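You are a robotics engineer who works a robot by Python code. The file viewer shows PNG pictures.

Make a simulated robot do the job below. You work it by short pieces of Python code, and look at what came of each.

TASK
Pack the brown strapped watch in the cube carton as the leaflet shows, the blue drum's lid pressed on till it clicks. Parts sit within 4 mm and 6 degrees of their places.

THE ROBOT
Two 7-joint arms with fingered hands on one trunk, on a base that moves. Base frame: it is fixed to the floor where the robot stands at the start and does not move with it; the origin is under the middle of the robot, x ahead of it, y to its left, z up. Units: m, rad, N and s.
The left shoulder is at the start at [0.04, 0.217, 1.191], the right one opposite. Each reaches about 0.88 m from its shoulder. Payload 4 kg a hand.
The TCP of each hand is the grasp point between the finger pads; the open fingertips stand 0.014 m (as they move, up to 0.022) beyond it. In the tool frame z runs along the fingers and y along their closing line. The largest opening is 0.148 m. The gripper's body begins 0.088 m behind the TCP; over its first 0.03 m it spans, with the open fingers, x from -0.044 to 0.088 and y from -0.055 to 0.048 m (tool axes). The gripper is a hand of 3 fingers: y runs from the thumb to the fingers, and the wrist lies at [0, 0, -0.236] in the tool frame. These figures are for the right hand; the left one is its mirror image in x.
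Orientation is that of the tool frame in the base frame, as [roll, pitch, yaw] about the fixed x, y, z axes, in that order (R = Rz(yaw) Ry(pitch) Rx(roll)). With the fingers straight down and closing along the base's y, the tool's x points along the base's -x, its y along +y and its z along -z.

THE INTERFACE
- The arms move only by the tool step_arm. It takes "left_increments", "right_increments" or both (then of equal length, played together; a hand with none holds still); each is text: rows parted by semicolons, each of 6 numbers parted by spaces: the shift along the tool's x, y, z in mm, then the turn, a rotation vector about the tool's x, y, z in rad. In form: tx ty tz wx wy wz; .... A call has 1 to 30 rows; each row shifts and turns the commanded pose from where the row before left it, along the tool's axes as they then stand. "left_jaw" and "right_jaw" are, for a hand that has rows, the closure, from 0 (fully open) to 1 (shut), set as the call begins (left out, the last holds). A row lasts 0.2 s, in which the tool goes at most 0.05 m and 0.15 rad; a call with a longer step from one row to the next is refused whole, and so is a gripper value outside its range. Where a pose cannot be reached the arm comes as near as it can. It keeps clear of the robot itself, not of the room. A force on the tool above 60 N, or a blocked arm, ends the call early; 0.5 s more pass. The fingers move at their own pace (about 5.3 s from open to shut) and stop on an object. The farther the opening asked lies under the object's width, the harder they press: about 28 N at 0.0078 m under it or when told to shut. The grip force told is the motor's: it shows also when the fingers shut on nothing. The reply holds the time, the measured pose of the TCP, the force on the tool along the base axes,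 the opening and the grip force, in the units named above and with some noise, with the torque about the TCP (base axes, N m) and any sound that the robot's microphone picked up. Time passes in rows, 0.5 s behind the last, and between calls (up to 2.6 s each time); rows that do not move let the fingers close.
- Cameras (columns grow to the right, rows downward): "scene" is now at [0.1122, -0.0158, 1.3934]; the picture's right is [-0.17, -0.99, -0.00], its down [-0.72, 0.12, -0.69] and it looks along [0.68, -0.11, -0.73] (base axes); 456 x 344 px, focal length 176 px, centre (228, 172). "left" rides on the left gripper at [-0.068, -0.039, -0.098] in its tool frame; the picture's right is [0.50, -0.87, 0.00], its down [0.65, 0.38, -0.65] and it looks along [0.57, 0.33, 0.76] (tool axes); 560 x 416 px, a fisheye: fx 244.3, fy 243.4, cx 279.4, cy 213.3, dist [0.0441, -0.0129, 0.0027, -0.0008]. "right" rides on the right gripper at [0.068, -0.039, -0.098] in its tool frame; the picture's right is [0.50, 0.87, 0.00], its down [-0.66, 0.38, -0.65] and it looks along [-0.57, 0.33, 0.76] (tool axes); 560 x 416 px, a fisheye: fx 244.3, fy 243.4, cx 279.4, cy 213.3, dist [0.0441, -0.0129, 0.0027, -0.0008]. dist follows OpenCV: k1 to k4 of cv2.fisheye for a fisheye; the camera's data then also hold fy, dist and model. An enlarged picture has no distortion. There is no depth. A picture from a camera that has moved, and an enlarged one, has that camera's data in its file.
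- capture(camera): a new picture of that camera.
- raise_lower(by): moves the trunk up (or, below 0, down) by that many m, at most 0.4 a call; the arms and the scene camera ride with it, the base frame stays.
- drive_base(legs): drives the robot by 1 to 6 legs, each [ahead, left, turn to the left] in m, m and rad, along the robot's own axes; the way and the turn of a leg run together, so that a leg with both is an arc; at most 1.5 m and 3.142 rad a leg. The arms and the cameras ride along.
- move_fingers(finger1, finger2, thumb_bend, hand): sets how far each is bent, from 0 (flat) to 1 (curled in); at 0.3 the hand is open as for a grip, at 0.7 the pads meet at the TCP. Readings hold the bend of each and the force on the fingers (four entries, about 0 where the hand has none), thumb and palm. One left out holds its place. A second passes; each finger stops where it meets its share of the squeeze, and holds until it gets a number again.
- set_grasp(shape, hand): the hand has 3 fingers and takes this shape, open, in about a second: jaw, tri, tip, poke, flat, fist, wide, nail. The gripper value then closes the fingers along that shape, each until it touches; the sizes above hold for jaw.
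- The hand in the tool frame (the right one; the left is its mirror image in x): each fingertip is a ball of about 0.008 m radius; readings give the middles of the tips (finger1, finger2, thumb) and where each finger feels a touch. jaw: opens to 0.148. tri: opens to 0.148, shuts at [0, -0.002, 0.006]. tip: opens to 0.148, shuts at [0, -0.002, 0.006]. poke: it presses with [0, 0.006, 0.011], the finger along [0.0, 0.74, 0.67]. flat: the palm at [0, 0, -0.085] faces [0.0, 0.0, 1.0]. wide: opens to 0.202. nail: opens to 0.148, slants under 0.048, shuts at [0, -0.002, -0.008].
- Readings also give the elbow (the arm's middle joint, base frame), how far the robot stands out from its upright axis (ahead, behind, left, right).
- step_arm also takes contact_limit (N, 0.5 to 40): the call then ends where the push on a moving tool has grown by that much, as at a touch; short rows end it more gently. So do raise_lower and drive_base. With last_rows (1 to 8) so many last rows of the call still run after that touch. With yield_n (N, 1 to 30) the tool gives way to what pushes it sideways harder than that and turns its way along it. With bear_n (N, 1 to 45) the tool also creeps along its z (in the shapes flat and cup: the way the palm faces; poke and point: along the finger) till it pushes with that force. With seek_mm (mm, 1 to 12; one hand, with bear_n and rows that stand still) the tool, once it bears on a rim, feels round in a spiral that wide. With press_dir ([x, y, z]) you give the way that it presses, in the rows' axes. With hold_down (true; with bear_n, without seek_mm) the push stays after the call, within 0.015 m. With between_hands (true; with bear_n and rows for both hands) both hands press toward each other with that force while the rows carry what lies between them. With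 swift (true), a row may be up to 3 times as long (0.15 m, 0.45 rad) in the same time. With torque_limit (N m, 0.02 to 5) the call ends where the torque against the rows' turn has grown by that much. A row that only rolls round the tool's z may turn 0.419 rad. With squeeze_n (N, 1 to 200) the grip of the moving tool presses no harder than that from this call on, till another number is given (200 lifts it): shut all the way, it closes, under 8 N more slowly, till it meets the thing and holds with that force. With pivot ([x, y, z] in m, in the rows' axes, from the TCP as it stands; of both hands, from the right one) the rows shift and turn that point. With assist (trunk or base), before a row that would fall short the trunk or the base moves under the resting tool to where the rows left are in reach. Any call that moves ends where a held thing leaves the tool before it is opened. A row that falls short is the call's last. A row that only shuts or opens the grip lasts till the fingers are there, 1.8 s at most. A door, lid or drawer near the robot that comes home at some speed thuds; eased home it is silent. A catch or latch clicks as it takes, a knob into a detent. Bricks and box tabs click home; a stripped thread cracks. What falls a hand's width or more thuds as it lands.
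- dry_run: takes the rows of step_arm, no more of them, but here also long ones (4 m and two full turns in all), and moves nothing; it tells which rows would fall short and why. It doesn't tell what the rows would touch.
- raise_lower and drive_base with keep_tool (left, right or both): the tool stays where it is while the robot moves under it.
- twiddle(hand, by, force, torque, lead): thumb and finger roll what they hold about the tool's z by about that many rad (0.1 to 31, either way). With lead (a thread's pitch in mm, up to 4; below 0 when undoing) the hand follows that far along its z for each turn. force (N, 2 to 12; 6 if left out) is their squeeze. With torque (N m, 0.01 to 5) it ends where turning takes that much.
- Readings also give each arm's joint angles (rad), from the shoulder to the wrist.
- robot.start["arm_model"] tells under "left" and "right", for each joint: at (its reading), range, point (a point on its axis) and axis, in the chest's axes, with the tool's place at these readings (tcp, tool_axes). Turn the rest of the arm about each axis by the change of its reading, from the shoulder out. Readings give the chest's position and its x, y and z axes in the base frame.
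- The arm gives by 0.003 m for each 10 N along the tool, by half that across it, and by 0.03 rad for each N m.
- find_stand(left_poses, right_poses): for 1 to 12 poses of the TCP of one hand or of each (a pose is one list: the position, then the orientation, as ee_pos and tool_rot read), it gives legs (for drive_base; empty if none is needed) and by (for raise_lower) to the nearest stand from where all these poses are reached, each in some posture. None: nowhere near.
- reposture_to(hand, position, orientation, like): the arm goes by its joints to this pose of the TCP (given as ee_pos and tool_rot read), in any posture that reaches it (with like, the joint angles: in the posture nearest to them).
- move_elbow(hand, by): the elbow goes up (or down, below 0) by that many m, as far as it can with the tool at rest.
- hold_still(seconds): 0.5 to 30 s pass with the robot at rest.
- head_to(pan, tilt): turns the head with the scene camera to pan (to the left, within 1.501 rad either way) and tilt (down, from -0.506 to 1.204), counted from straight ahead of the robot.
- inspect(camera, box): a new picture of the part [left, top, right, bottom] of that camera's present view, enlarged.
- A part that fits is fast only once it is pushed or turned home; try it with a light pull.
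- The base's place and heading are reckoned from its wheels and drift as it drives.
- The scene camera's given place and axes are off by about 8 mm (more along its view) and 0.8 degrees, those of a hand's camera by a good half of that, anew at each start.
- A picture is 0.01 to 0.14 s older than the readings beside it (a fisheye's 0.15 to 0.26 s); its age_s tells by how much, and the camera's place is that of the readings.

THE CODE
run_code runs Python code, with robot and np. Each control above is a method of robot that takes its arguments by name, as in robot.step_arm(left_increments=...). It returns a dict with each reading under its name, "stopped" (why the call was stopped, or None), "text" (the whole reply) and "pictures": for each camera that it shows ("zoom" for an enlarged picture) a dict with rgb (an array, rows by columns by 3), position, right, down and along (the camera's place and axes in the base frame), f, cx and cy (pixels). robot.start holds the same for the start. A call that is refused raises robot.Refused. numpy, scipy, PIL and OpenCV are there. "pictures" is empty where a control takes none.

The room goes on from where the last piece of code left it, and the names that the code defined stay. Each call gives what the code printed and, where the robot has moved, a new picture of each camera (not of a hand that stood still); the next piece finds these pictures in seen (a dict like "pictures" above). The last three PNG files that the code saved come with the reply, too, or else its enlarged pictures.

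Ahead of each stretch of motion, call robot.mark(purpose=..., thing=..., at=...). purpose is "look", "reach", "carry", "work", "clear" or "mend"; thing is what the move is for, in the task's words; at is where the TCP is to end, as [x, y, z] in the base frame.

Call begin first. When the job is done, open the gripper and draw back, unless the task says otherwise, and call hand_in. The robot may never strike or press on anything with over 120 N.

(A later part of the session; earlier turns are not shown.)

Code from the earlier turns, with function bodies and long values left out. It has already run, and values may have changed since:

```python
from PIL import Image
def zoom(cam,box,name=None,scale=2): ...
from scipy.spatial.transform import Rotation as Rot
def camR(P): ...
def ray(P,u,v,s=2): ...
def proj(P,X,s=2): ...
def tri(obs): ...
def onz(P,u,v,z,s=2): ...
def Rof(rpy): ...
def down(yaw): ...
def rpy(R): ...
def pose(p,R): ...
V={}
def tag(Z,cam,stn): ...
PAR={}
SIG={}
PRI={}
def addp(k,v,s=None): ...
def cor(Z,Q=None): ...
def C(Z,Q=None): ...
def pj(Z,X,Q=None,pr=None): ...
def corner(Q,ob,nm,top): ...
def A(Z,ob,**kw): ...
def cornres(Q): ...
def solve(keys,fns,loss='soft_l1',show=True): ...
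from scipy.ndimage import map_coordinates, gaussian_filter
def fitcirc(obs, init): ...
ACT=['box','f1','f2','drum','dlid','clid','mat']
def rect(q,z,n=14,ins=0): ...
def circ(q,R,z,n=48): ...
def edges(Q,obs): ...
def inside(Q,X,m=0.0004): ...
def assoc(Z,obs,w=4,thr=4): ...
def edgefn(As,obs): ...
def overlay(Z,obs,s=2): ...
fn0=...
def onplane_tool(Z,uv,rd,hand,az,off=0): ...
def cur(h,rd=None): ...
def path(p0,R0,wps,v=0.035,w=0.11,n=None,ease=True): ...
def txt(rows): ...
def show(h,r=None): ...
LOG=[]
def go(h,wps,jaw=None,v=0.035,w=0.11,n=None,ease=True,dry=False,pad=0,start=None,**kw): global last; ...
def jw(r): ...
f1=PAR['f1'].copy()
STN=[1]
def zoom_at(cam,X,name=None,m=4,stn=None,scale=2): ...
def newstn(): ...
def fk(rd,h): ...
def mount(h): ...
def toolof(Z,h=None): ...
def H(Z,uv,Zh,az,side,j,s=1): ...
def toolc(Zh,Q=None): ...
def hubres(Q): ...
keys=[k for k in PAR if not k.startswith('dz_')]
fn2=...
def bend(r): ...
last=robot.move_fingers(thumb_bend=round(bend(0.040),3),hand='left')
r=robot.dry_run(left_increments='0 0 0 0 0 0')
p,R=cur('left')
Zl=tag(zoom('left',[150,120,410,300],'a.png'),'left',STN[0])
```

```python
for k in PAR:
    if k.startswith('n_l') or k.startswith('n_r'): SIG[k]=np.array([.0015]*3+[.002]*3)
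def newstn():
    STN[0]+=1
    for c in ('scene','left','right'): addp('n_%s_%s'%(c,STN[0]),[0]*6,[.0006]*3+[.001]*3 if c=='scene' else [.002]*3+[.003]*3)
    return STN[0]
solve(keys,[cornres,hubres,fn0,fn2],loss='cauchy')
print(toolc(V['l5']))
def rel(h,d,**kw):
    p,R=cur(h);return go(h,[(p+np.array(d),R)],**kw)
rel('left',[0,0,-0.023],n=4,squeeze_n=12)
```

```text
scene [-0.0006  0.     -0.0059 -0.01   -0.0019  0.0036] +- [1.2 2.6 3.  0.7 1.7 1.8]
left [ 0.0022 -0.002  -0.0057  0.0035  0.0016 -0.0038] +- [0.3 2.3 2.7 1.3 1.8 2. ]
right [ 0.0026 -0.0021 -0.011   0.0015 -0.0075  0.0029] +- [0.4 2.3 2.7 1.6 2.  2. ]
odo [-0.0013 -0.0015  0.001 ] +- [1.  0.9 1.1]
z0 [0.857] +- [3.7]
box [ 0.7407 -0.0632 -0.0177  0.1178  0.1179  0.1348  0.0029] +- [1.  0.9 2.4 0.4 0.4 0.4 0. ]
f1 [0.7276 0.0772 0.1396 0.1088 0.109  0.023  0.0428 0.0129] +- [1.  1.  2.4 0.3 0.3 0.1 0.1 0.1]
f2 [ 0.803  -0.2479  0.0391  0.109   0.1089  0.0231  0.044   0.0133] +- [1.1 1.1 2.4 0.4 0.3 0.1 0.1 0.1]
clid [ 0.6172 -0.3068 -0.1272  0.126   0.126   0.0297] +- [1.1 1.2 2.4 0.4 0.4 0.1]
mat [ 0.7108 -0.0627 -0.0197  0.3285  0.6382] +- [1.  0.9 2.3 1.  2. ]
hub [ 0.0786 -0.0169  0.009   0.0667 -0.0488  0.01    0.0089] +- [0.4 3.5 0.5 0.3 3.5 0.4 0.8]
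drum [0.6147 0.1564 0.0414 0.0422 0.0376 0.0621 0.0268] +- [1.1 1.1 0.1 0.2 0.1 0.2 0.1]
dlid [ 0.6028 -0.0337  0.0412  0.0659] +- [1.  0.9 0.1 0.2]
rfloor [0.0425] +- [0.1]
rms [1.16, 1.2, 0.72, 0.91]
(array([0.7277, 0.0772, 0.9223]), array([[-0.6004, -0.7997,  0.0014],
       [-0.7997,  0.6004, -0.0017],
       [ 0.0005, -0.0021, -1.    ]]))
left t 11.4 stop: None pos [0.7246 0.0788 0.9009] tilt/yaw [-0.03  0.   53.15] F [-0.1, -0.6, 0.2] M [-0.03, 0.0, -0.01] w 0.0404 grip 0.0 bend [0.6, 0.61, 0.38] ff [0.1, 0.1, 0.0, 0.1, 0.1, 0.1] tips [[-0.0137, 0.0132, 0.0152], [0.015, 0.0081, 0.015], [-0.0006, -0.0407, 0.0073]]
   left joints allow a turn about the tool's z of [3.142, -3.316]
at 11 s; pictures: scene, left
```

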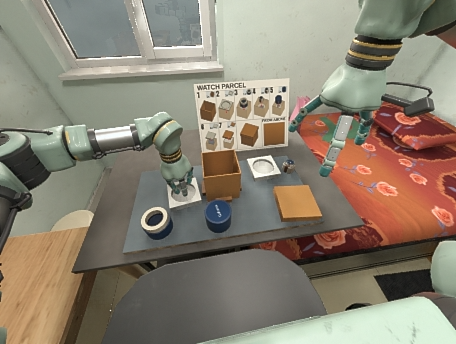

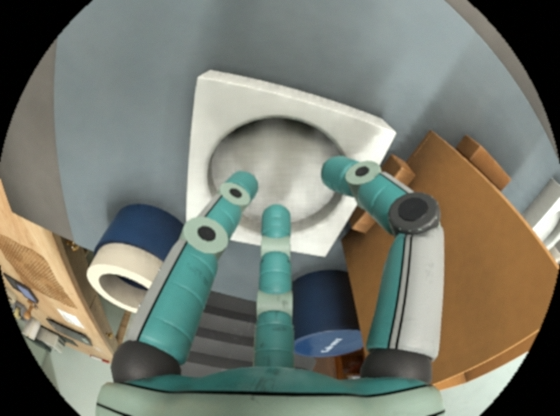

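```python
last=robot.move_fingers(thumb_bend=0.16,hand='left');show('left')
```

```text
left t 12.8 stop: None pos [0.7246 0.0787 0.9011] tilt/yaw [-0.03  0.   53.15] F [0.4, -0.3, 0.3] M [0.02, -0.04, 0.05] w 0.0783 grip 0.1 bend [0.6, 0.61, 0.37] ff [0.0, 0.0, 0.0, 0.1, 0.0, 0.0] tips [[-0.0137, 0.0132, 0.0152], [0.015, 0.0081, 0.015], [-0.0002, -0.0783, 0.0047]]
   left_mean force [-0.13, 0.08, -0.17]
   right_mean force [0.01, -0.09, 0.01]
at 13 s; pictures: scene, left
```

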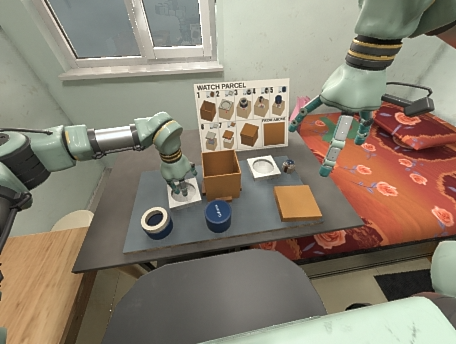

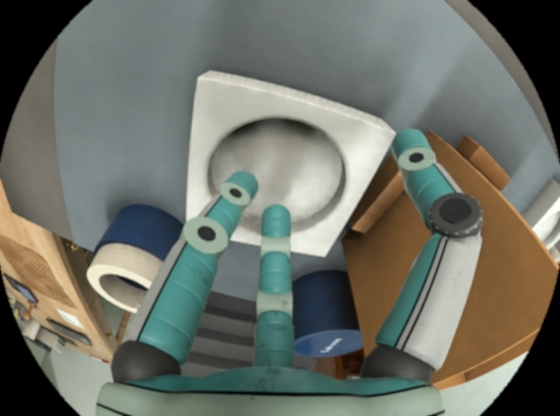

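```python
Pm=tag(dict(LOG[-1]['pictures']['left']),'left',3) if LOG[-1]['pictures'] else None
print(Pm is None)
def hubtool(Z,uv,az,off,s=1):
    p,R=toolc(Z);o,d=ray(C(Z),*uv,s=s);o=R.T@(o-p);d=R.T@d;a=np.radians(az)
    n=np.array([-np.sin(a),np.cos(a),0]);X=o+d*(off-n@o)/(n@d);return np.array([X@[np.cos(a),np.sin(a),0],X[2]])
Pn=tag(dict(seen['left']),'left',99)
for nm,m,d,t in [('r41',(414,211),(362,172),(0.0407,0.0073)),('r78',(455,210),(416,157),(0.0783,0.0047)),('r27',(404,212),(337,186),(0.0263,0.006)),('open',(440,210),(428,150),(0.0815,0.006))]:
    a=hubtool(Pn,m,-90,-0.009);b=hubtool(Pn,d,-90,-0.009);t=np.array(t)
    print(nm,a,b,np.linalg.norm(b-a).round(4),np.linalg.norm(t-b).round(4),np.degrees(np.arctan2(*(b-a))).round(1),np.degrees(np.arctan2(*(t-b))).round(1))
print('flat f1',hubtool(Zl,(276,653),150,0.01,2),hubtool(Zl,(390,497),150,0.009,2))
print('thumb62',hubtool(Zl,(800,628),-90,-0.009,2),hubtool(Zl,(645,499),-90,-0.009,2))
def localize(h,ZZ,obs,free=(),ws=(14,8,4,2),show_=True,img=True):
    k='n_%s_%s'%(ZZ[0]['cam'],ZZ[0]['stn']);ks=sorted({'n_%s_%s'%(Z['cam'],Z['stn']) for Z in ZZ})
    for w in ws:
        As=[a for a in (assoc(Z,obs,w) for Z in ZZ) if a];fn=edgefn(As,list(obs));solve(ks+list(free),[fn],loss='cauchy',show=False)
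    p,R=toolc(ZZ[0])
    if show_:
        print('n',PAR[k]*1000,'pts',sum(len(a['ix']) for a in As),'of',sum(len(a['all']) for a in As),'rms',np.sqrt(np.mean(fn(PAR)**2)).round(2))
        print('TCP vis',p,Rot.from_matrix(R@down(0).T).as_euler('xyz',degrees=True).round(2),'read-vis',(cur(h)[0]-p)*1000)
        for f in free: print(f,PAR[f])
    if img: Image.fromarray(np.hstack([overlay(Z,obs,1) for Z in ZZ if Z['cam']!='scene'])).save('loc.png')
    return p,R
newstn();ZZ=[zoom_at('left',edges(PAR,['f1'])[0]),tag(zoom('left',[335,110,530,330]),'left',STN[0]),zoom_at('left',edges(PAR,['drum'])[0])]
EST={};EST['left']=localize('left',ZZ,['f1','box','drum'])
```

```text
True
r41 [ 0.0586 -0.0453] [ 0.0486 -0.0134] 0.0334 0.0222 -17.5 -20.8
r78 [ 0.0706 -0.0518] [ 0.0719 -0.0188] 0.033 0.0244 2.2 15.3
r27 [ 0.0555 -0.044 ] [ 0.0363 -0.0155] 0.0343 0.0237 -34.0 -24.9
open [ 0.0663 -0.0493] [ 0.0783 -0.0177] 0.0338 0.0239 20.7 7.8
flat f1 [ 0.0321 -0.0432] [ 0.0251 -0.0132]
thumb62 [ 0.0339 -0.0397] [ 0.0203 -0.01  ]
n [ 1.986  -1.0869 -0.6084  2.4124  1.0996  0.8034] pts 250 of 353 rms 1.05
TCP vis [0.7273 0.0778 0.9013] [-0.05 -0.07 53.16] read-vis [-2.7472  0.8678 -0.1697]
at 13 s; pictures: loc.png
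```

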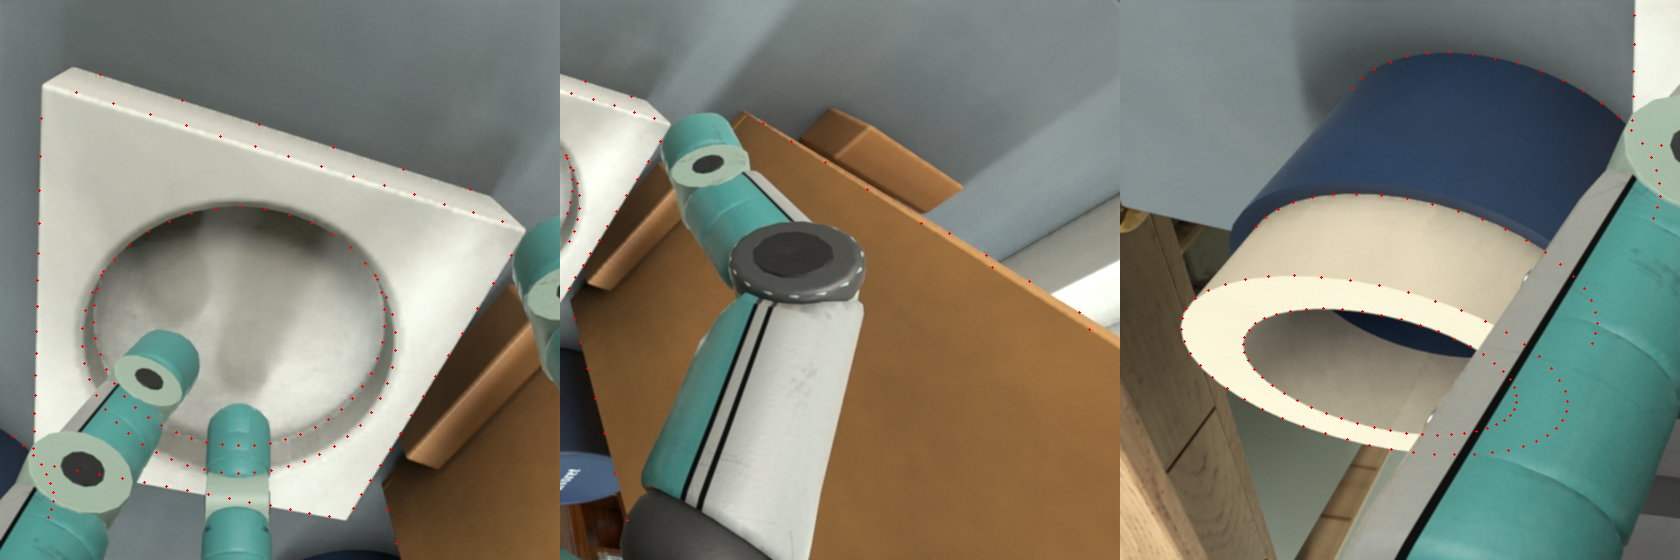

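```python
def Rx(d): return Rot.from_euler('x',d,degrees=True).as_matrix()
def Ry(d): return Rot.from_euler('y',d,degrees=True).as_matrix()
def Rz(d): return Rot.from_euler('z',d,degrees=True).as_matrix()
def goE(h,wps,**kw):
    r=go(h,wps,start=EST[h],**kw)
    if r is not None:
        if r['stopped'] is None: EST[h]=(np.array(wps[-1][0],float),wps[-1][1])
        else: EST[h]=(cur(h)[0]-BIAS[h],cur(h)[1])
    return r
BIAS={'left':np.array([-0.002,0.001,0.0003]),'right':np.zeros(3)}
z0=PAR['z0'][0];f1=PAR['f1'].copy();bx=PAR['box'].copy();yf=45+np.degrees(f1[2]);yb=45+np.degrees(bx[2])
TH=7.0
t=np.array([[-0.0137,0.0132,0.0152],[0.015,0.0081,0.015]])@Rx(-TH).T
m=t.mean(0);d=t[1]-t[0];d[2]=0;n=np.array([d[1],-d[0],0])/np.linalg.norm(d)
cc=m+n*np.sqrt(0.0342**2-(np.linalg.norm(d)/2)**2);print('circle centre (foam axes, from TCP)',cc)
for nm,X,rad in [('thumb tip',[0,-0.054,0.0068],.008),('thumb mid',[0,-0.063,-0.047],.0095),('thumb base',[0,-0.039,-0.09],.011),('f1 base',[-0.034,0.0195,-0.09],.011),('f2 base',[0.034,0.0195,-0.09],.011),('f1 mid',[-0.026,0.017,-0.04],.0095)]:
    q=Rx(-TH)@np.array(X)-cc;b=down(45)@q;print(nm,q,'radius',np.hypot(*q[:2]).round(4),'wall dist',(np.abs(b[:2]).max()+rad).round(4))
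Rg=down(yf)@Rx(-TH)
pg=np.array([f1[0],f1[1],z0+0.010+0.0085])-down(yf)@(cc+[0,0.001,0]);print(pg)
last=robot.move_fingers(thumb_bend=0.505,hand='left');show('left')
goE('left',[(pg+[0,0,0.013],Rg)],n=6)
```

```text
circle centre (foam axes, from TCP) [-0.0047 -0.0181  0.0137]
thumb tip [ 0.0047 -0.0347 -0.0004] radius 0.035 wall dist 0.0359
thumb mid [ 0.0047 -0.0502 -0.0527] radius 0.0504 wall dist 0.0484
thumb base [ 0.0047 -0.0316 -0.0983] radius 0.032 wall dist 0.0367
f1 base [-0.0293  0.0264 -0.1054] radius 0.0394 wall dist 0.0504
f2 base [ 0.0387  0.0264 -0.1054] radius 0.0469 wall dist 0.0571
f1 mid [-0.0213  0.0301 -0.0555] radius 0.0368 wall dist 0.0458
[0.7111 0.0837 0.8892]
left t 14.2 stop: None pos [0.7246 0.0787 0.9011] tilt/yaw [-0.03  0.   53.15] F [-0.8, 0.1, 0.5] M [0.04, 0.03, 0.01] w 0.0453 grip 0.0 bend [0.6, 0.61, 0.39] ff [0.1, 0.1, 0.1, 0.0, 0.0, 0.0] tips [[-0.0137, 0.0132, 0.0152], [0.015, 0.0081, 0.015], [0.0, -0.046, 0.0069]]
   left_mean force [-0.14, 0.09, 0.18]
   right_mean force [0.02, -0.09, 0.07]
left t 15.8 stop: None pos [0.7096 0.083  0.9017] tilt/yaw [ 7.08  0.23 53.09] F [0.4, 0.4, 0.1] M [0.02, 0.01, -0.02] w 0.0403 grip 0.0 bend [0.6, 0.61, 0.5] ff [0.1, 0.0, 0.1, 0.0, 0.0, 0.0] tips [[-0.0137, 0.0132, 0.0152], [0.015, 0.0081, 0.015], [0.0002, -0.04, 0.0034]]
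   left joints allow a turn about the tool's z of [2.967, -3.491]
at 16 s; pictures: scene, left
```

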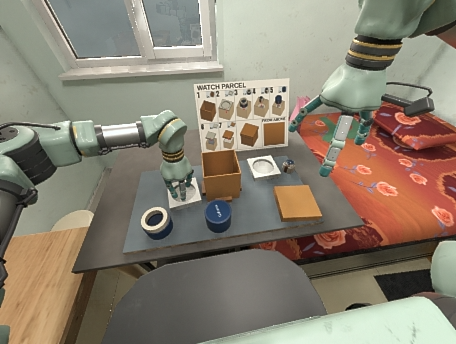

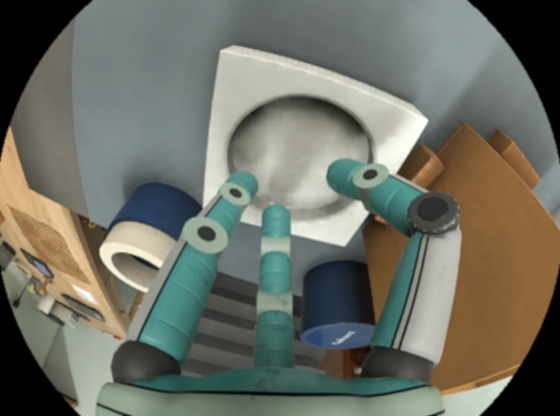

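```python
newstn();ZZ=[zoom_at('left',edges(PAR,['f1'])[0]),tag(zoom('left',[315,110,510,330],'a.png'),'left',STN[0]),zoom_at('left',edges(PAR,['drum'])[0])]
print(EST['left'][0]);EST['left']=localize('left',ZZ,['f1','box','drum'])
def thumbang(m,d,t):
    a=hubtool(Pn,m,-90,-0.009);b=hubtool(Pn,d,-90,-0.009);t=np.array(t)
    print(a,b,np.linalg.norm(a-[0.039,-0.09]).round(4),np.linalg.norm(b-a).round(4),np.linalg.norm(t-b).round(4),np.degrees(np.arctan2(*(a-[0.039,-0.09]))).round(1),np.degrees(np.arctan2(*(b-a))).round(1),np.degrees(np.arctan2(*(t-b))).round(1))
thumbang((432,209),(371,174),(0.040,0.0034));thumbang((297,259),(251,232),(-0.0302,-0.0084))
```

```text
[0.7111 0.0837 0.9022]
n [ -0.561   -1.1941   0.8806   0.2051 -12.2937  -4.8946] pts 123 of 382 rms 1.19
TCP vis [0.7093 0.083  0.9024] [ 6.5  -0.18 52.69] read-vis [ 0.3328  0.0328 -0.7296]
[ 0.0642 -0.0476] [ 0.0516 -0.0173] 0.0494 0.0328 0.0237 30.7 -22.7 -29.2
[ 0.0151 -0.0464] [-0.0072 -0.0217] 0.0497 0.0333 0.0266 -28.7 -42.1 -60.0
at 16 s; pictures: a.png, loc.png
```

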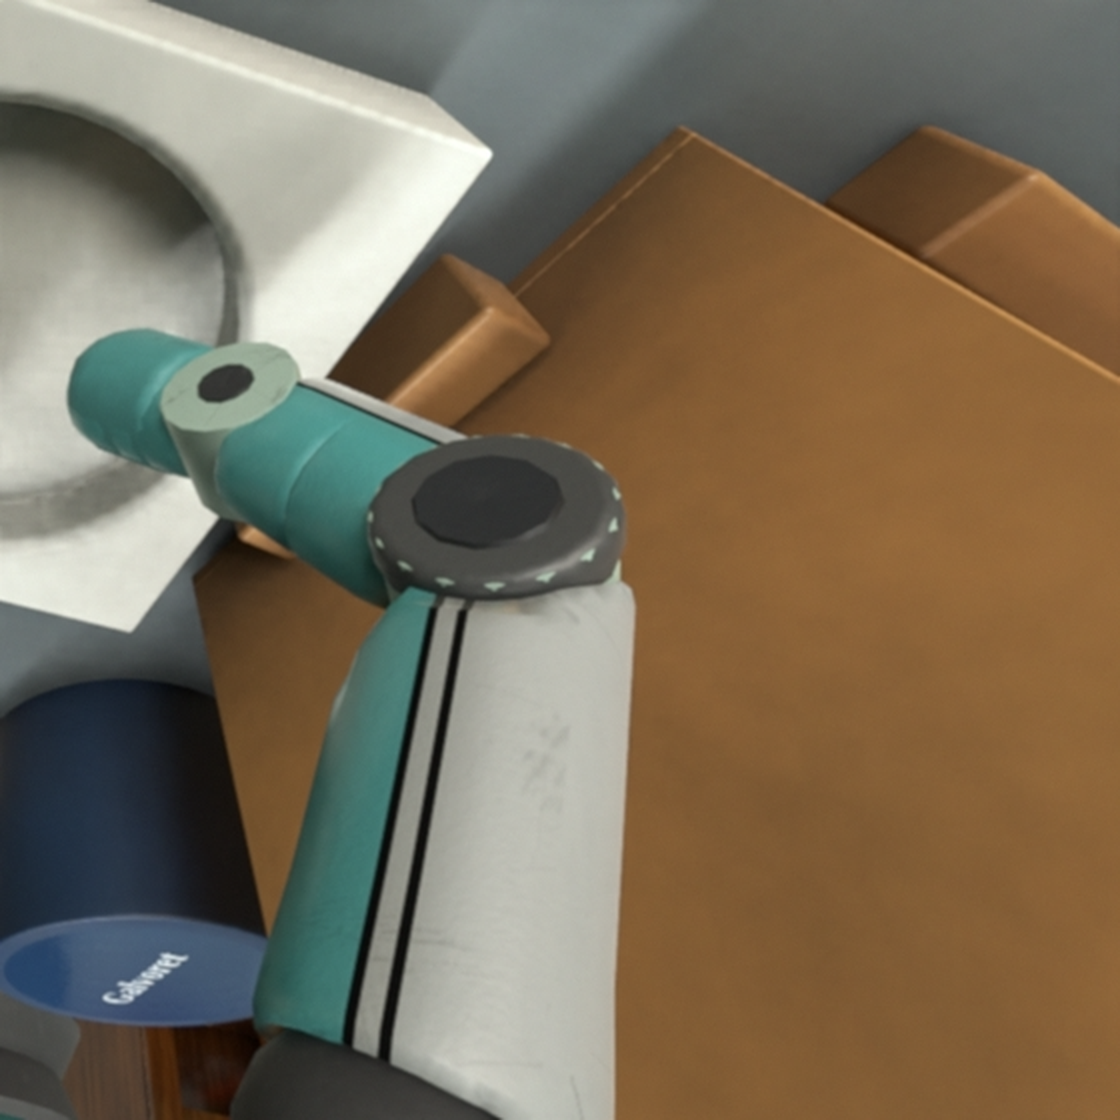

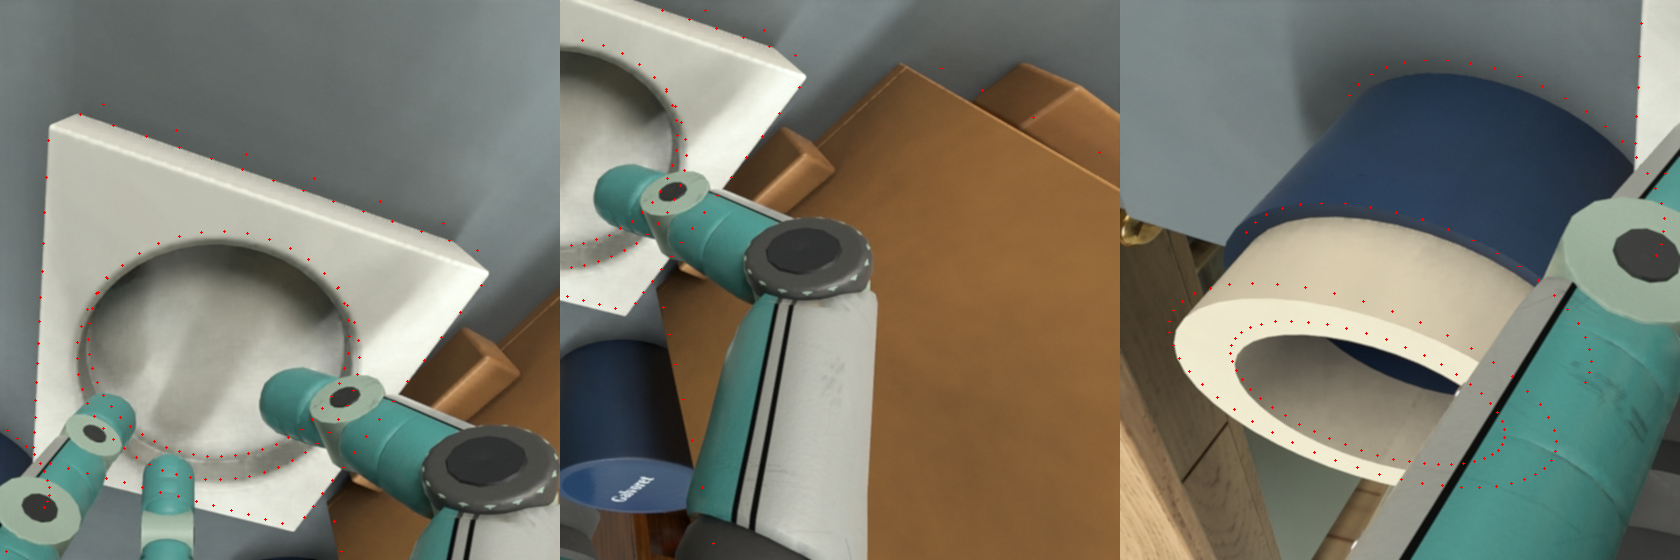

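```python
def seed(Z,pose):
    p,R=toolof(Z);W=pose[1]@R.T;k='n_%s_%s'%(Z['cam'],Z['stn'])
    PAR[k]=np.concatenate([pose[0]-Z['position']-W@(p-Z['position']),Rot.from_matrix(W).as_rotvec()])
def coarse(ZZ,obs,key,ix=(0,1,2),rng=0.004,step=0.001):
    X,T=edges(PAR,obs);data=[]
    for Z in ZZ:
        p,R=cor(Z);d=p-X;d/=np.linalg.norm(d,axis=1)[:,None]
        vis=~inside(PAR,X[:,None]+d[:,None]*np.arange(0.0008,0.25,0.0012)[None,:,None]).any(1)&((X-p)@R[:,2]>0.02)
        g=gaussian_filter(Z['rgb'].astype(float),(2,2,0));gy,gx=np.gradient(g,axis=(0,1))
        t=pj(Z,X+T*1e-4)-pj(Z,X);t/=np.linalg.norm(t,axis=1)[:,None];data.append((Z,vis,gx,gy,t))
    b0=PAR[key].copy();best=(-1,None);import itertools
    for dd in itertools.product(np.arange(-rng,rng+1e-9,step),repeat=len(ix)):
        Q=dict(PAR);Q[key]=b0.copy();Q[key][list(ix)]+=dd;s=0
        if not key.startswith('n_'): X,_=edges(Q,obs)
        for Z,vis,gx,gy,t in data:
            uv=pj(Z,X,Q);h,w=gx.shape[:2];ok=vis&(uv[:,0]>0)&(uv[:,0]<w-1)&(uv[:,1]>0)&(uv[:,1]<h-1);u,v=uv[ok].astype(int).T
            s+=np.sqrt(np.linalg.norm(-gx[v,u]*t[ok,1:2]+gy[v,u]*t[ok,0:1],axis=1)).sum()
        if s>best[0]: best=(s,Q[key])
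    PAR[key]=best[1]
def loc(h,ZZ,obs,pose=None,**kw):
    seed(ZZ[0],pose or EST[h]);coarse([Z for Z in ZZ if Z['cam']==h],obs,'n_%s_%s'%(h,ZZ[0]['stn']),rng=0.003)
    e=EST[h][0];EST[h]=localize(h,ZZ,obs,ws=(6,4,2),**kw);print('vis-expected',(EST[h][0]-e)*1000);BIAS[h]=cur(h)[0]-EST[h][0]
EST['left']=(pg+[0,0,0.013],Rg);loc('left',ZZ,['f1','box','drum'])
```

```text
n [  2.6531   0.4824   0.7136  -7.6335 -12.6581  -3.5503] pts 260 of 381 rms 1.04
TCP vis [0.7125 0.0838 0.9024] [ 6.21  0.16 52.77] read-vis [-2.9444 -0.8087 -0.7219]
vis-expected [1.4471 0.1528 0.2542]
at 16 s; pictures: loc.png
```

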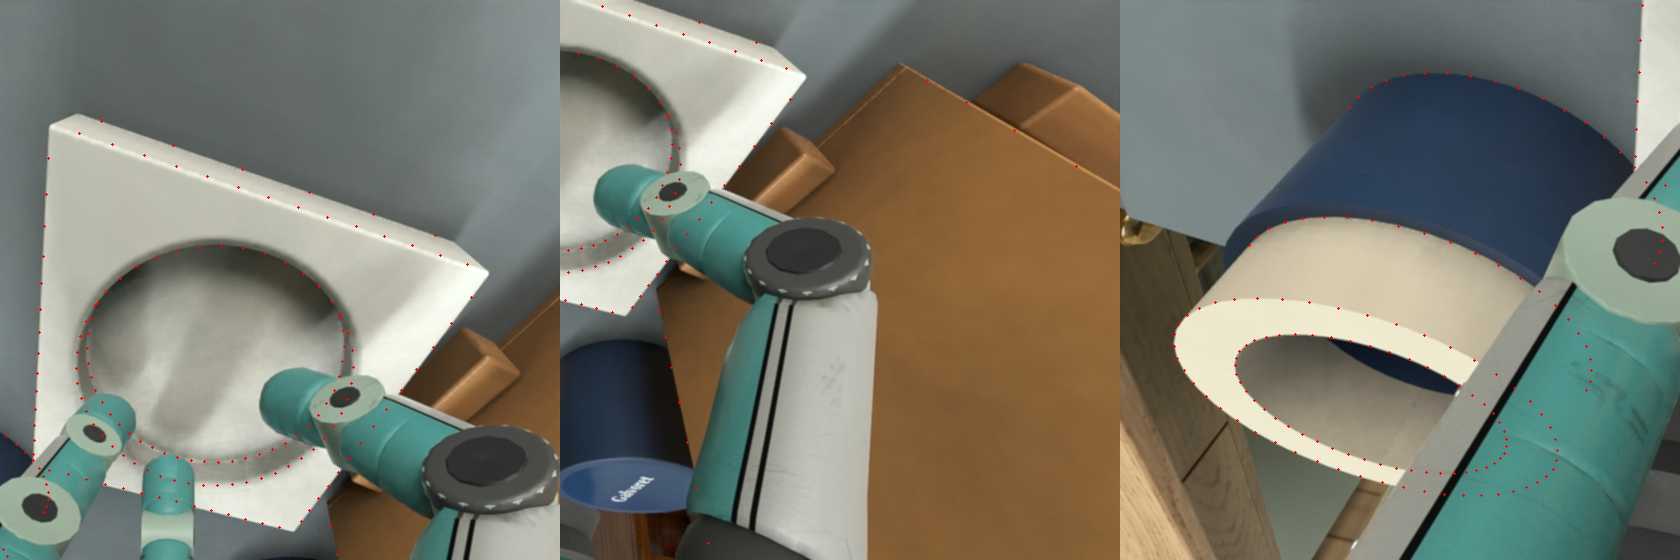

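```python
EST['left']=(pg+[0,0.0006,0.013],Rg)
G1=Ry(2)@Rx(-7.5)
t=np.array([[-0.0137,0.0132,0.0152],[0.015,0.0081,0.015]])@G1.T
m=t.mean(0);d=t[1]-t[0];d[2]=0;n=np.array([d[1],-d[0],0])/np.linalg.norm(d)
cc=m+n*np.sqrt(0.0342**2-(np.linalg.norm(d)/2)**2)
Rg=down(yf)@G1;pg=np.array([f1[0],f1[1],z0+0.010+0.0085])-down(yf)@(cc+[0,0.0012,0]);print(cc,pg,t)
EST0=EST['left']
goE('left',[(pg+[0,0,0.007],Rg),(pg+[0,0,-0.004],Rg)],n=11,v=0.0016,w=0.02,ease=False,contact_limit=2.5)
```

```text
[-0.0043 -0.0179  0.0135] [0.7116 0.0838 0.889 ] [[-0.0132  0.0151  0.0138]
 [ 0.0155  0.01    0.0133]]
left t 18.6 stop: stopped in row 11 (left hand): the force on the tool changed by as much as was asked; the commanded pose now lies on the row's line, as far along as the tool got pos [0.7104 0.0846 0.8879] tilt/yaw [ 7.48  1.95 53.03] F [0.4, 0.1, 0.8] M [0.04, 0.04, 0.0] w 0.0404 grip 0.3 bend [0.6, 0.61, 0.51] ff [1.1, 0.1, 0.1, 0.0, 0.0, 0.0] tips [[-0.0118, 0.0128, 0.0156], [0.015, 0.0081, 0.015], [0.0002, -0.04, 0.0034]]
   left_touch [[-0.018, 0.0112, 0.0242], None, None]
   left joints allow a turn about the tool's z of [2.967, -3.491]
   stopped in row 11 (left hand) the force on the tool changed by as much as was asked; the commanded pose now lies on the row's line, as far along as the tool got
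at 19 s; pictures: scene, left
```

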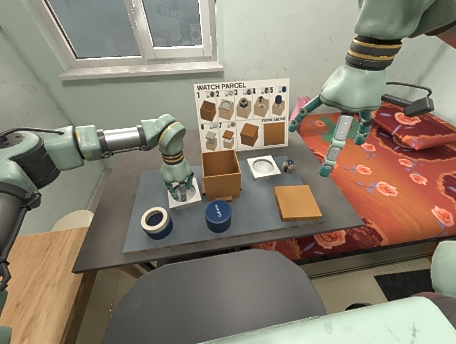

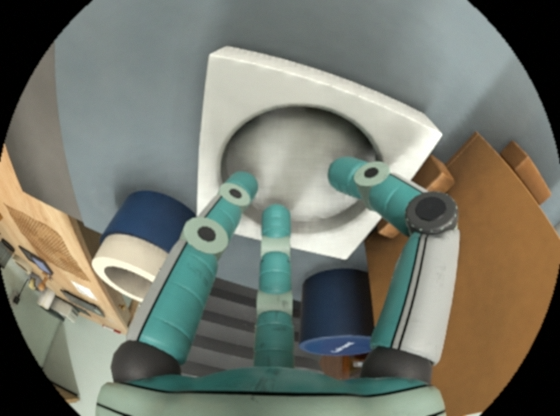

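```python
newstn();ZZ=[zoom_at('left',edges(PAR,['f1'])[0],'a.png'),tag(zoom('left',[315,110,510,330]),'left',STN[0]),zoom_at('left',edges(PAR,['drum'])[0])]
loc('left',ZZ,['f1','box','drum'])
p,R=EST['left'];T=np.array(last['left_fingertips'])@R.T+p;print(np.hypot(*(T[:,:2]-f1[:2]).T),T[:,2]-z0)
Zs=zoom_at('scene',np.vstack([edges(PAR,['f1'])[0],[f1[0],f1[1],0.95]]),'c.png')
```

```text
n [ 2.2627 -0.5159 -0.8074  3.7272 -2.3254  1.084 ] pts 257 of 380 rms 1.18
TCP vis [0.7124 0.0839 0.8882] [ 7.44  1.79 53.14] read-vis [-1.9727  0.6898 -0.2626]
vis-expected [-0.9717 -1.4985 -0.4593]
[0.0318 0.0324 0.0234] [0.017  0.0178 0.0226]
at 19 s; pictures: a.png, loc.png, c.png
```

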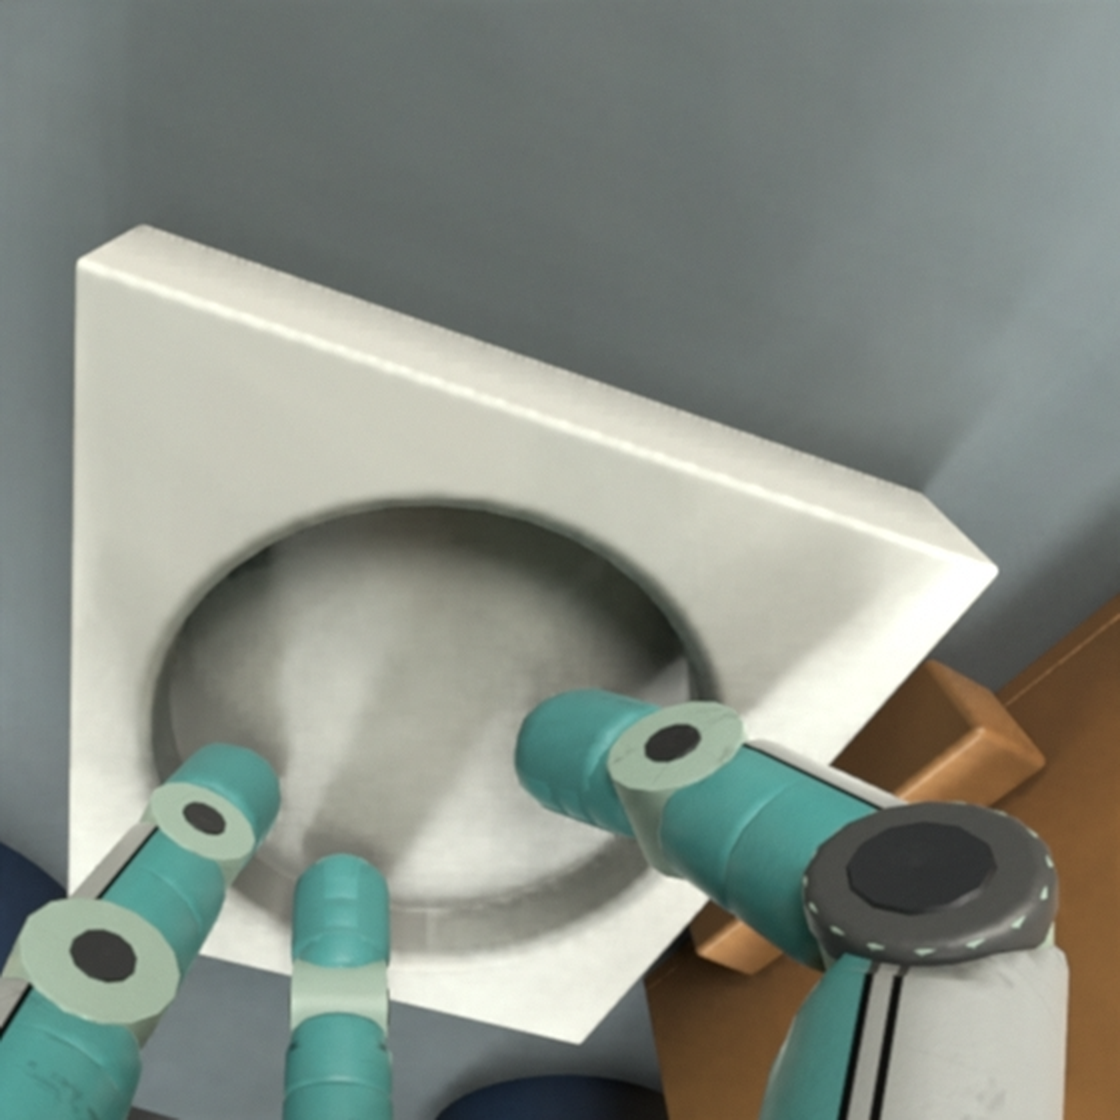

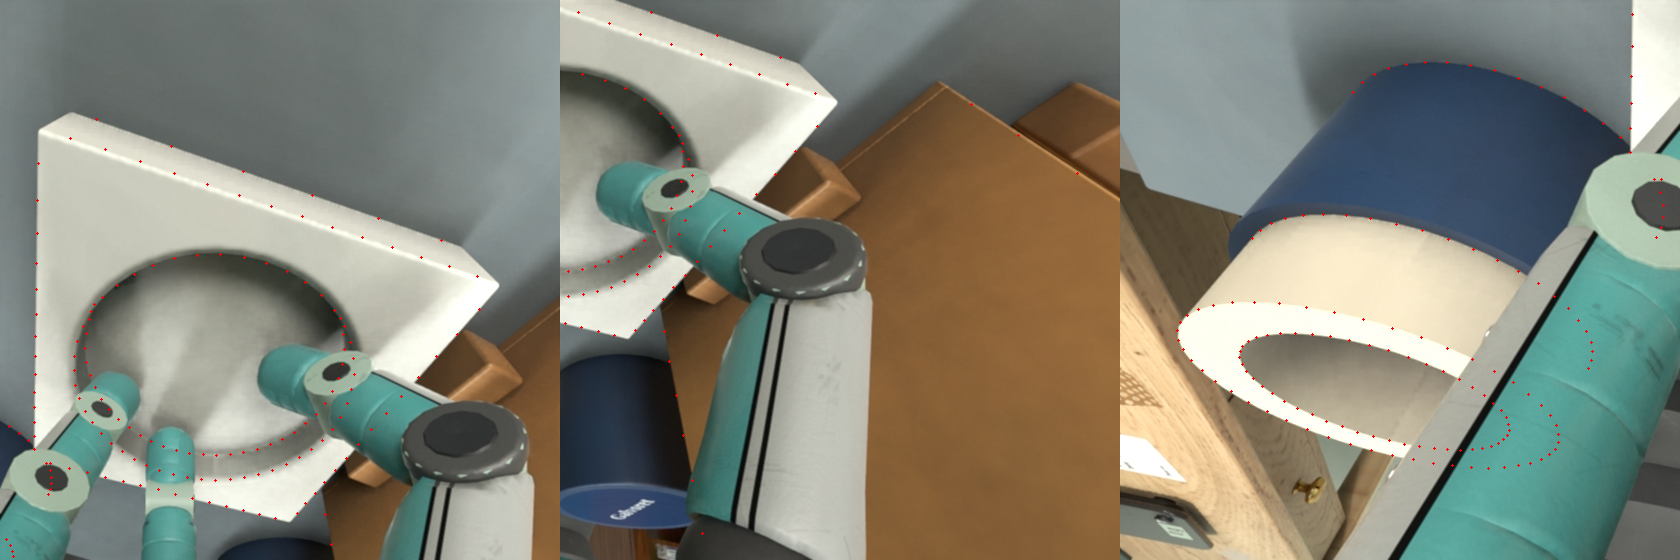

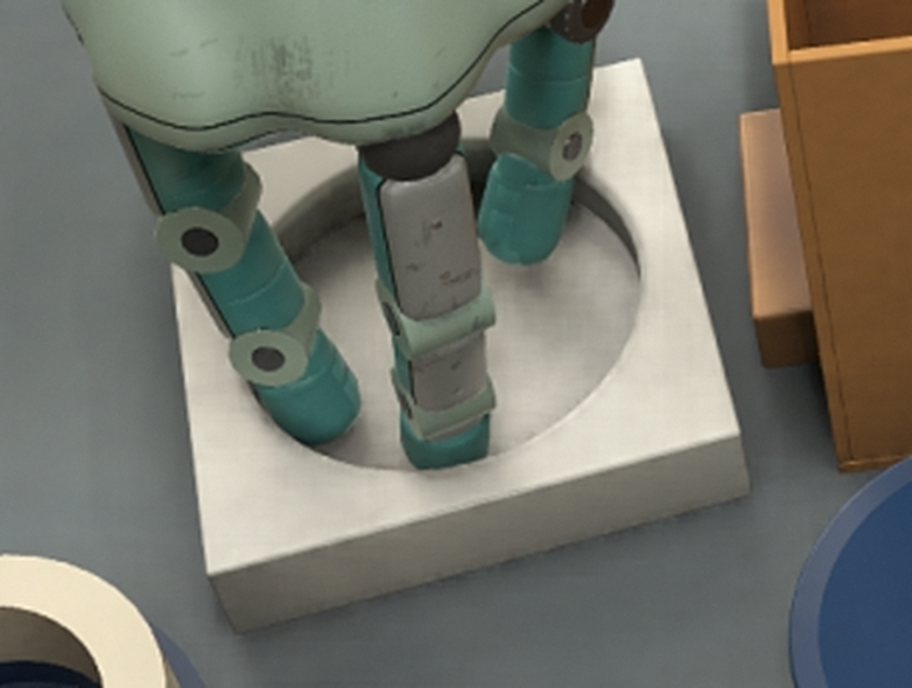

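```python
last=robot.move_fingers(thumb_bend=0.40,hand='left');show('left')
p,R=EST['left'];T=np.array(last['left_fingertips'])@R.T+p;print(np.hypot(*(T[:,:2]-f1[:2]).T),T[:,2]-z0)
```

```text
left t 19.7 stop: None pos [0.7103 0.0848 0.8889] tilt/yaw [ 7.14  2.01 53.03] F [-2.5, 2.3, 2.3] M [-0.03, -0.07, -0.06] w 0.0533 grip 8.2 bend [0.64, 0.64, 0.4] ff [4.4, 2.8, 0.0, 0.0, 9.6, 0.0] tips [[-0.0093, 0.0051, 0.0136], [0.0131, 0.0025, 0.0132], [-0.0002, -0.0617, 0.0058]]
   left_mean force [-0.7, 0.48, 1.55]
   left_touch [[-0.0143, 0.013, 0.0148], [0.0162, 0.0115, 0.0153], [0.0017, -0.0695, 0.002]]
   right_mean force [0.18, 0.24, 0.0]
[0.0236 0.0267 0.0444] [0.0181 0.0188 0.0174]
at 20 s; pictures: scene, left
```

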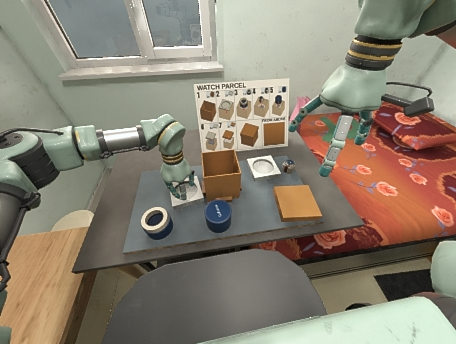

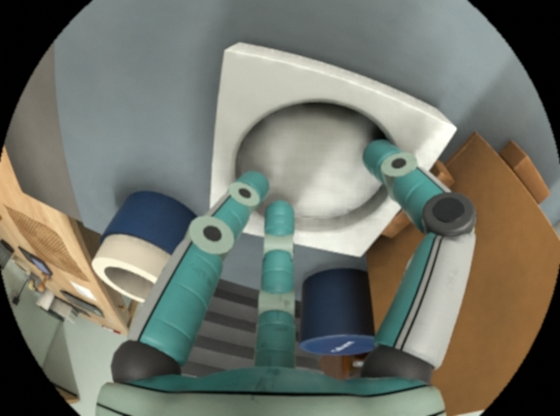

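```python
robot.mark(purpose='carry',thing='lower foam insert',at=[float(bx[0]),float(bx[1]),float(z0+0.035)])
p,R=EST['left'];goE('left',[(p+[0,0.001,0.02],R)],n=4,pad=1)
newstn();Z=zoom_at('left',edges(PAR,['f1'])[0]+[0.007,-0.005,0.02],'a.png',m=10)
Zs=zoom_at('scene',np.vstack([edges(PAR,['f1'])[0],[f1[0],f1[1],0.95]]),'c.png')
```

```text
left t 21.0 stop: None pos [0.7119 0.0866 0.9074] tilt/yaw [ 7.25  2.06 53.15] F [0.1, 0.3, -0.9] M [-0.05, -0.01, -0.01] w 0.0534 grip 9.3 bend [0.65, 0.64, 0.4] ff [5.6, 3.7, 0.0, 0.0, 8.4, 0.0] tips [[-0.0093, 0.0043, 0.0133], [0.0104, 0.0017, 0.0133], [0.0006, -0.0639, 0.0059]]
   left_touch [[-0.0138, 0.011, 0.0151], [0.0161, 0.0101, 0.0166], [0.0036, -0.0721, 0.0052]]
   left joints allow a turn about the tool's z of [2.967, -3.491]
at 21 s; pictures: scene, left, a.png, c.png
```

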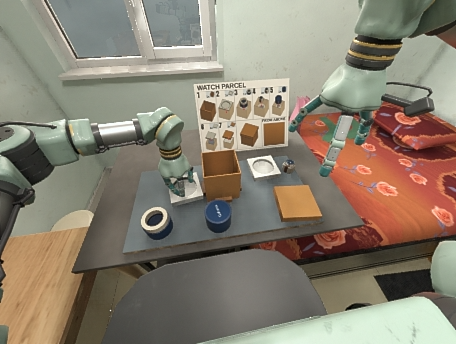

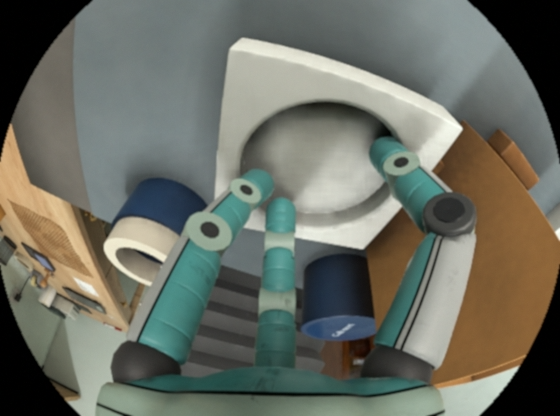

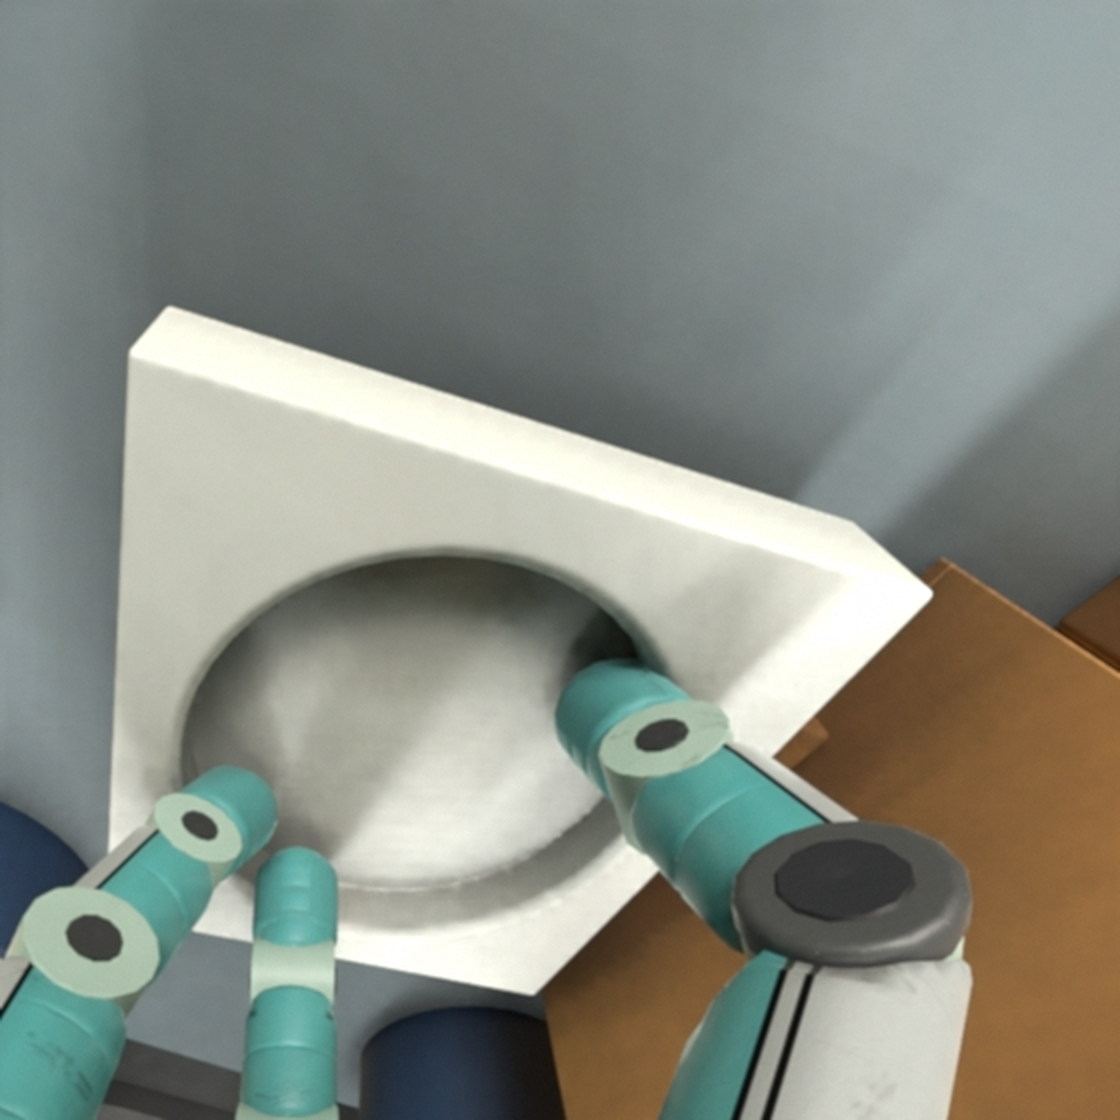

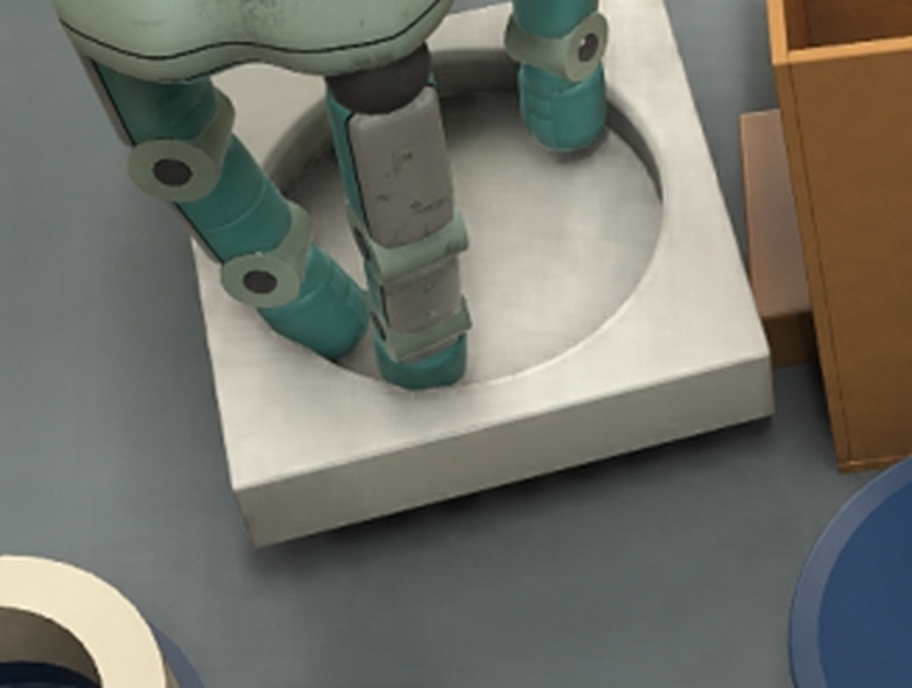

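```python
def objpose(o):
    q=PAR[o];yaw=np.degrees(q[2]) if o in('f1','f2','clid','box') else 0
    return np.array([q[0],q[1],PAR['z0'][0]+PAR['dz_'+o][0]]),Rz(yaw)
def mul(A,B): return A[0]+A[1]@B[0],A[1]@B[1]
def inv(A): return -A[1].T@A[0],A[1].T
def held(ZZ,o,guess,pts=None,ws=(6,4,2),sr=0.05,co=0.004):
    # guess, result: tool pose in the object's frame
    global ACT
    ZZ=[dict(Z,stn='h') for Z in ZZ];k='n_%s_h'%ZZ[0]['cam'];addp(k,[0]*6,[.01]*3+[sr]*3)
    seed(ZZ[0],mul(objpose(o),guess));PRI[k]=PAR[k].copy();keep=ACT;ACT=[o]
    try:
        if pts: solve([k],[lambda Q:np.concatenate([pj(ZZ[0],corner(Q,o,n[:2],len(n)==2),Q)[0]-np.array(uv)/2 for n,uv in pts.items()])],show=False)
        elif co: coarse(ZZ,[o],k,rng=co)
        for w in ws:
            As=[a for a in (assoc(Z,[o],w) for Z in ZZ) if a];fn=edgefn(As,[o]);solve([k],[fn],loss='cauchy',show=False)
        Image.fromarray(np.hstack([overlay(Z,[o],1) for Z in ZZ])).save('held.png')
    finally: ACT=keep
    T=mul(inv(objpose(o)),toolc(ZZ[0]))
    print('held: pts',sum(len(a['ix']) for a in As),'rms',np.sqrt(np.mean(fn(PAR)**2)).round(2),T[0],Rot.from_matrix(T[1]@down(0).T).as_euler('xyz',degrees=True).round(2))
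    return T
TO=held([Z],'f1',mul(inv(objpose('f1')),(pg,Rg)),dict(fl=(130,352),flb=(168,305),fr=(934,594),frb=(852,521),nr=(536,996)),ws=(3,2))
for nm,X,rad in [('thumb mid',[0,-0.067,-0.048],.0095),('f1 base',[-0.034,0.0195,-0.09],.011),('f2 base',[0.034,0.0195,-0.09],.011),('f1 mid',[-0.026,0.015,-0.04],.0095)]:
    b=TO[0]+TO[1]@X;print(nm,b,(np.abs(b[:2]).max()+rad).round(4))
print(TO[0]+np.array(last['left_fingertips'])@TO[1].T)
```

```text
held: pts 81 rms 1.12 [-0.0197  0.0194  0.0323] [ 7.61  5.43 43.88]
thumb mid [ 0.0334 -0.0305  0.0708] 0.0429
f1 base [0.0058 0.0543 0.1205] 0.0653
f2 base [-0.043   0.0073  0.1269] 0.054
f1 mid [-0.0049  0.047   0.0713] 0.0565
[[-0.0181  0.0294  0.0189]
 [-0.0305  0.0139  0.0204]
 [ 0.0222 -0.027   0.0181]]
at 21 s; pictures: held.png
```

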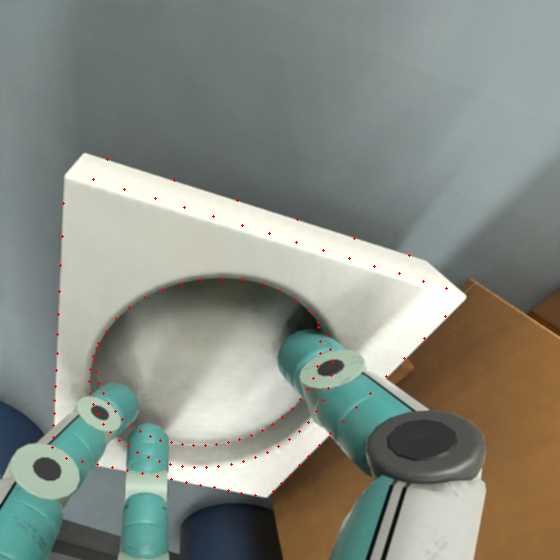

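```python
def inbox(dz,T,dxy=(0,0),R=np.eye(3),piv=0.012):
    Rb=Rz(np.degrees(bx[2]));c=np.array([0,0,piv])
    return mul((np.array([bx[0]+dxy[0],bx[1]+dxy[1],z0+dz])+c-Rb@R@c,Rb@R),T)
p,R=EST['left']
wp=[(p+[0,0.003,0.11],R),inbox(0.172,TO,(-0.005,0.10),Rz(5)),inbox(0.168,TO,(0,0.02)),inbox(0.147,TO)]
goE('left',wp,v=0.028,pad=2)
def rimpts(dz=0): return rect(PAR['box'],z0+0.135+dz,4,ins=-0.004)[0]
newstn();Z=zoom_at('left',np.vstack([rimpts(),rimpts(0.035),rimpts(-0.135)]),'a.png',m=8)
Zs=zoom_at('scene',np.vstack([rimpts(),rimpts(0.06)]),'c.png')
TO2=held([Z],'f1',TO)
```

```text
left t 23.3 stop: stopped in row 9 (left hand): the held thing left the tool; the commanded pose is now the measured one pos [ 0.7193 -0.004   1.0608] tilt/yaw [ 7.71  5.56 43.69] F [-1.0, -0.1, 0.3] M [-0.01, -0.01, 0.0] w 0.0633 grip 0.0 bend [0.6, 0.61, 0.41] ff [0.0, 0.0, 0.0, 0.0, 0.1, 0.1] tips [[-0.0137, 0.0125, 0.0145], [0.0145, 0.0063, 0.0152], [0.0006, -0.0639, 0.0059]]
   left joints allow a turn about the tool's z of [2.618, -3.84]
   heard thud
   stopped in row 9 (left hand) the held thing left the tool; the commanded pose is now the measured one
held: pts 27 rms 1.64 [-0.0193  0.0219  0.0274] [ 8.68  7.74 44.18]
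at 23 s; pictures: scene, left, a.png, c.png, held.png
```

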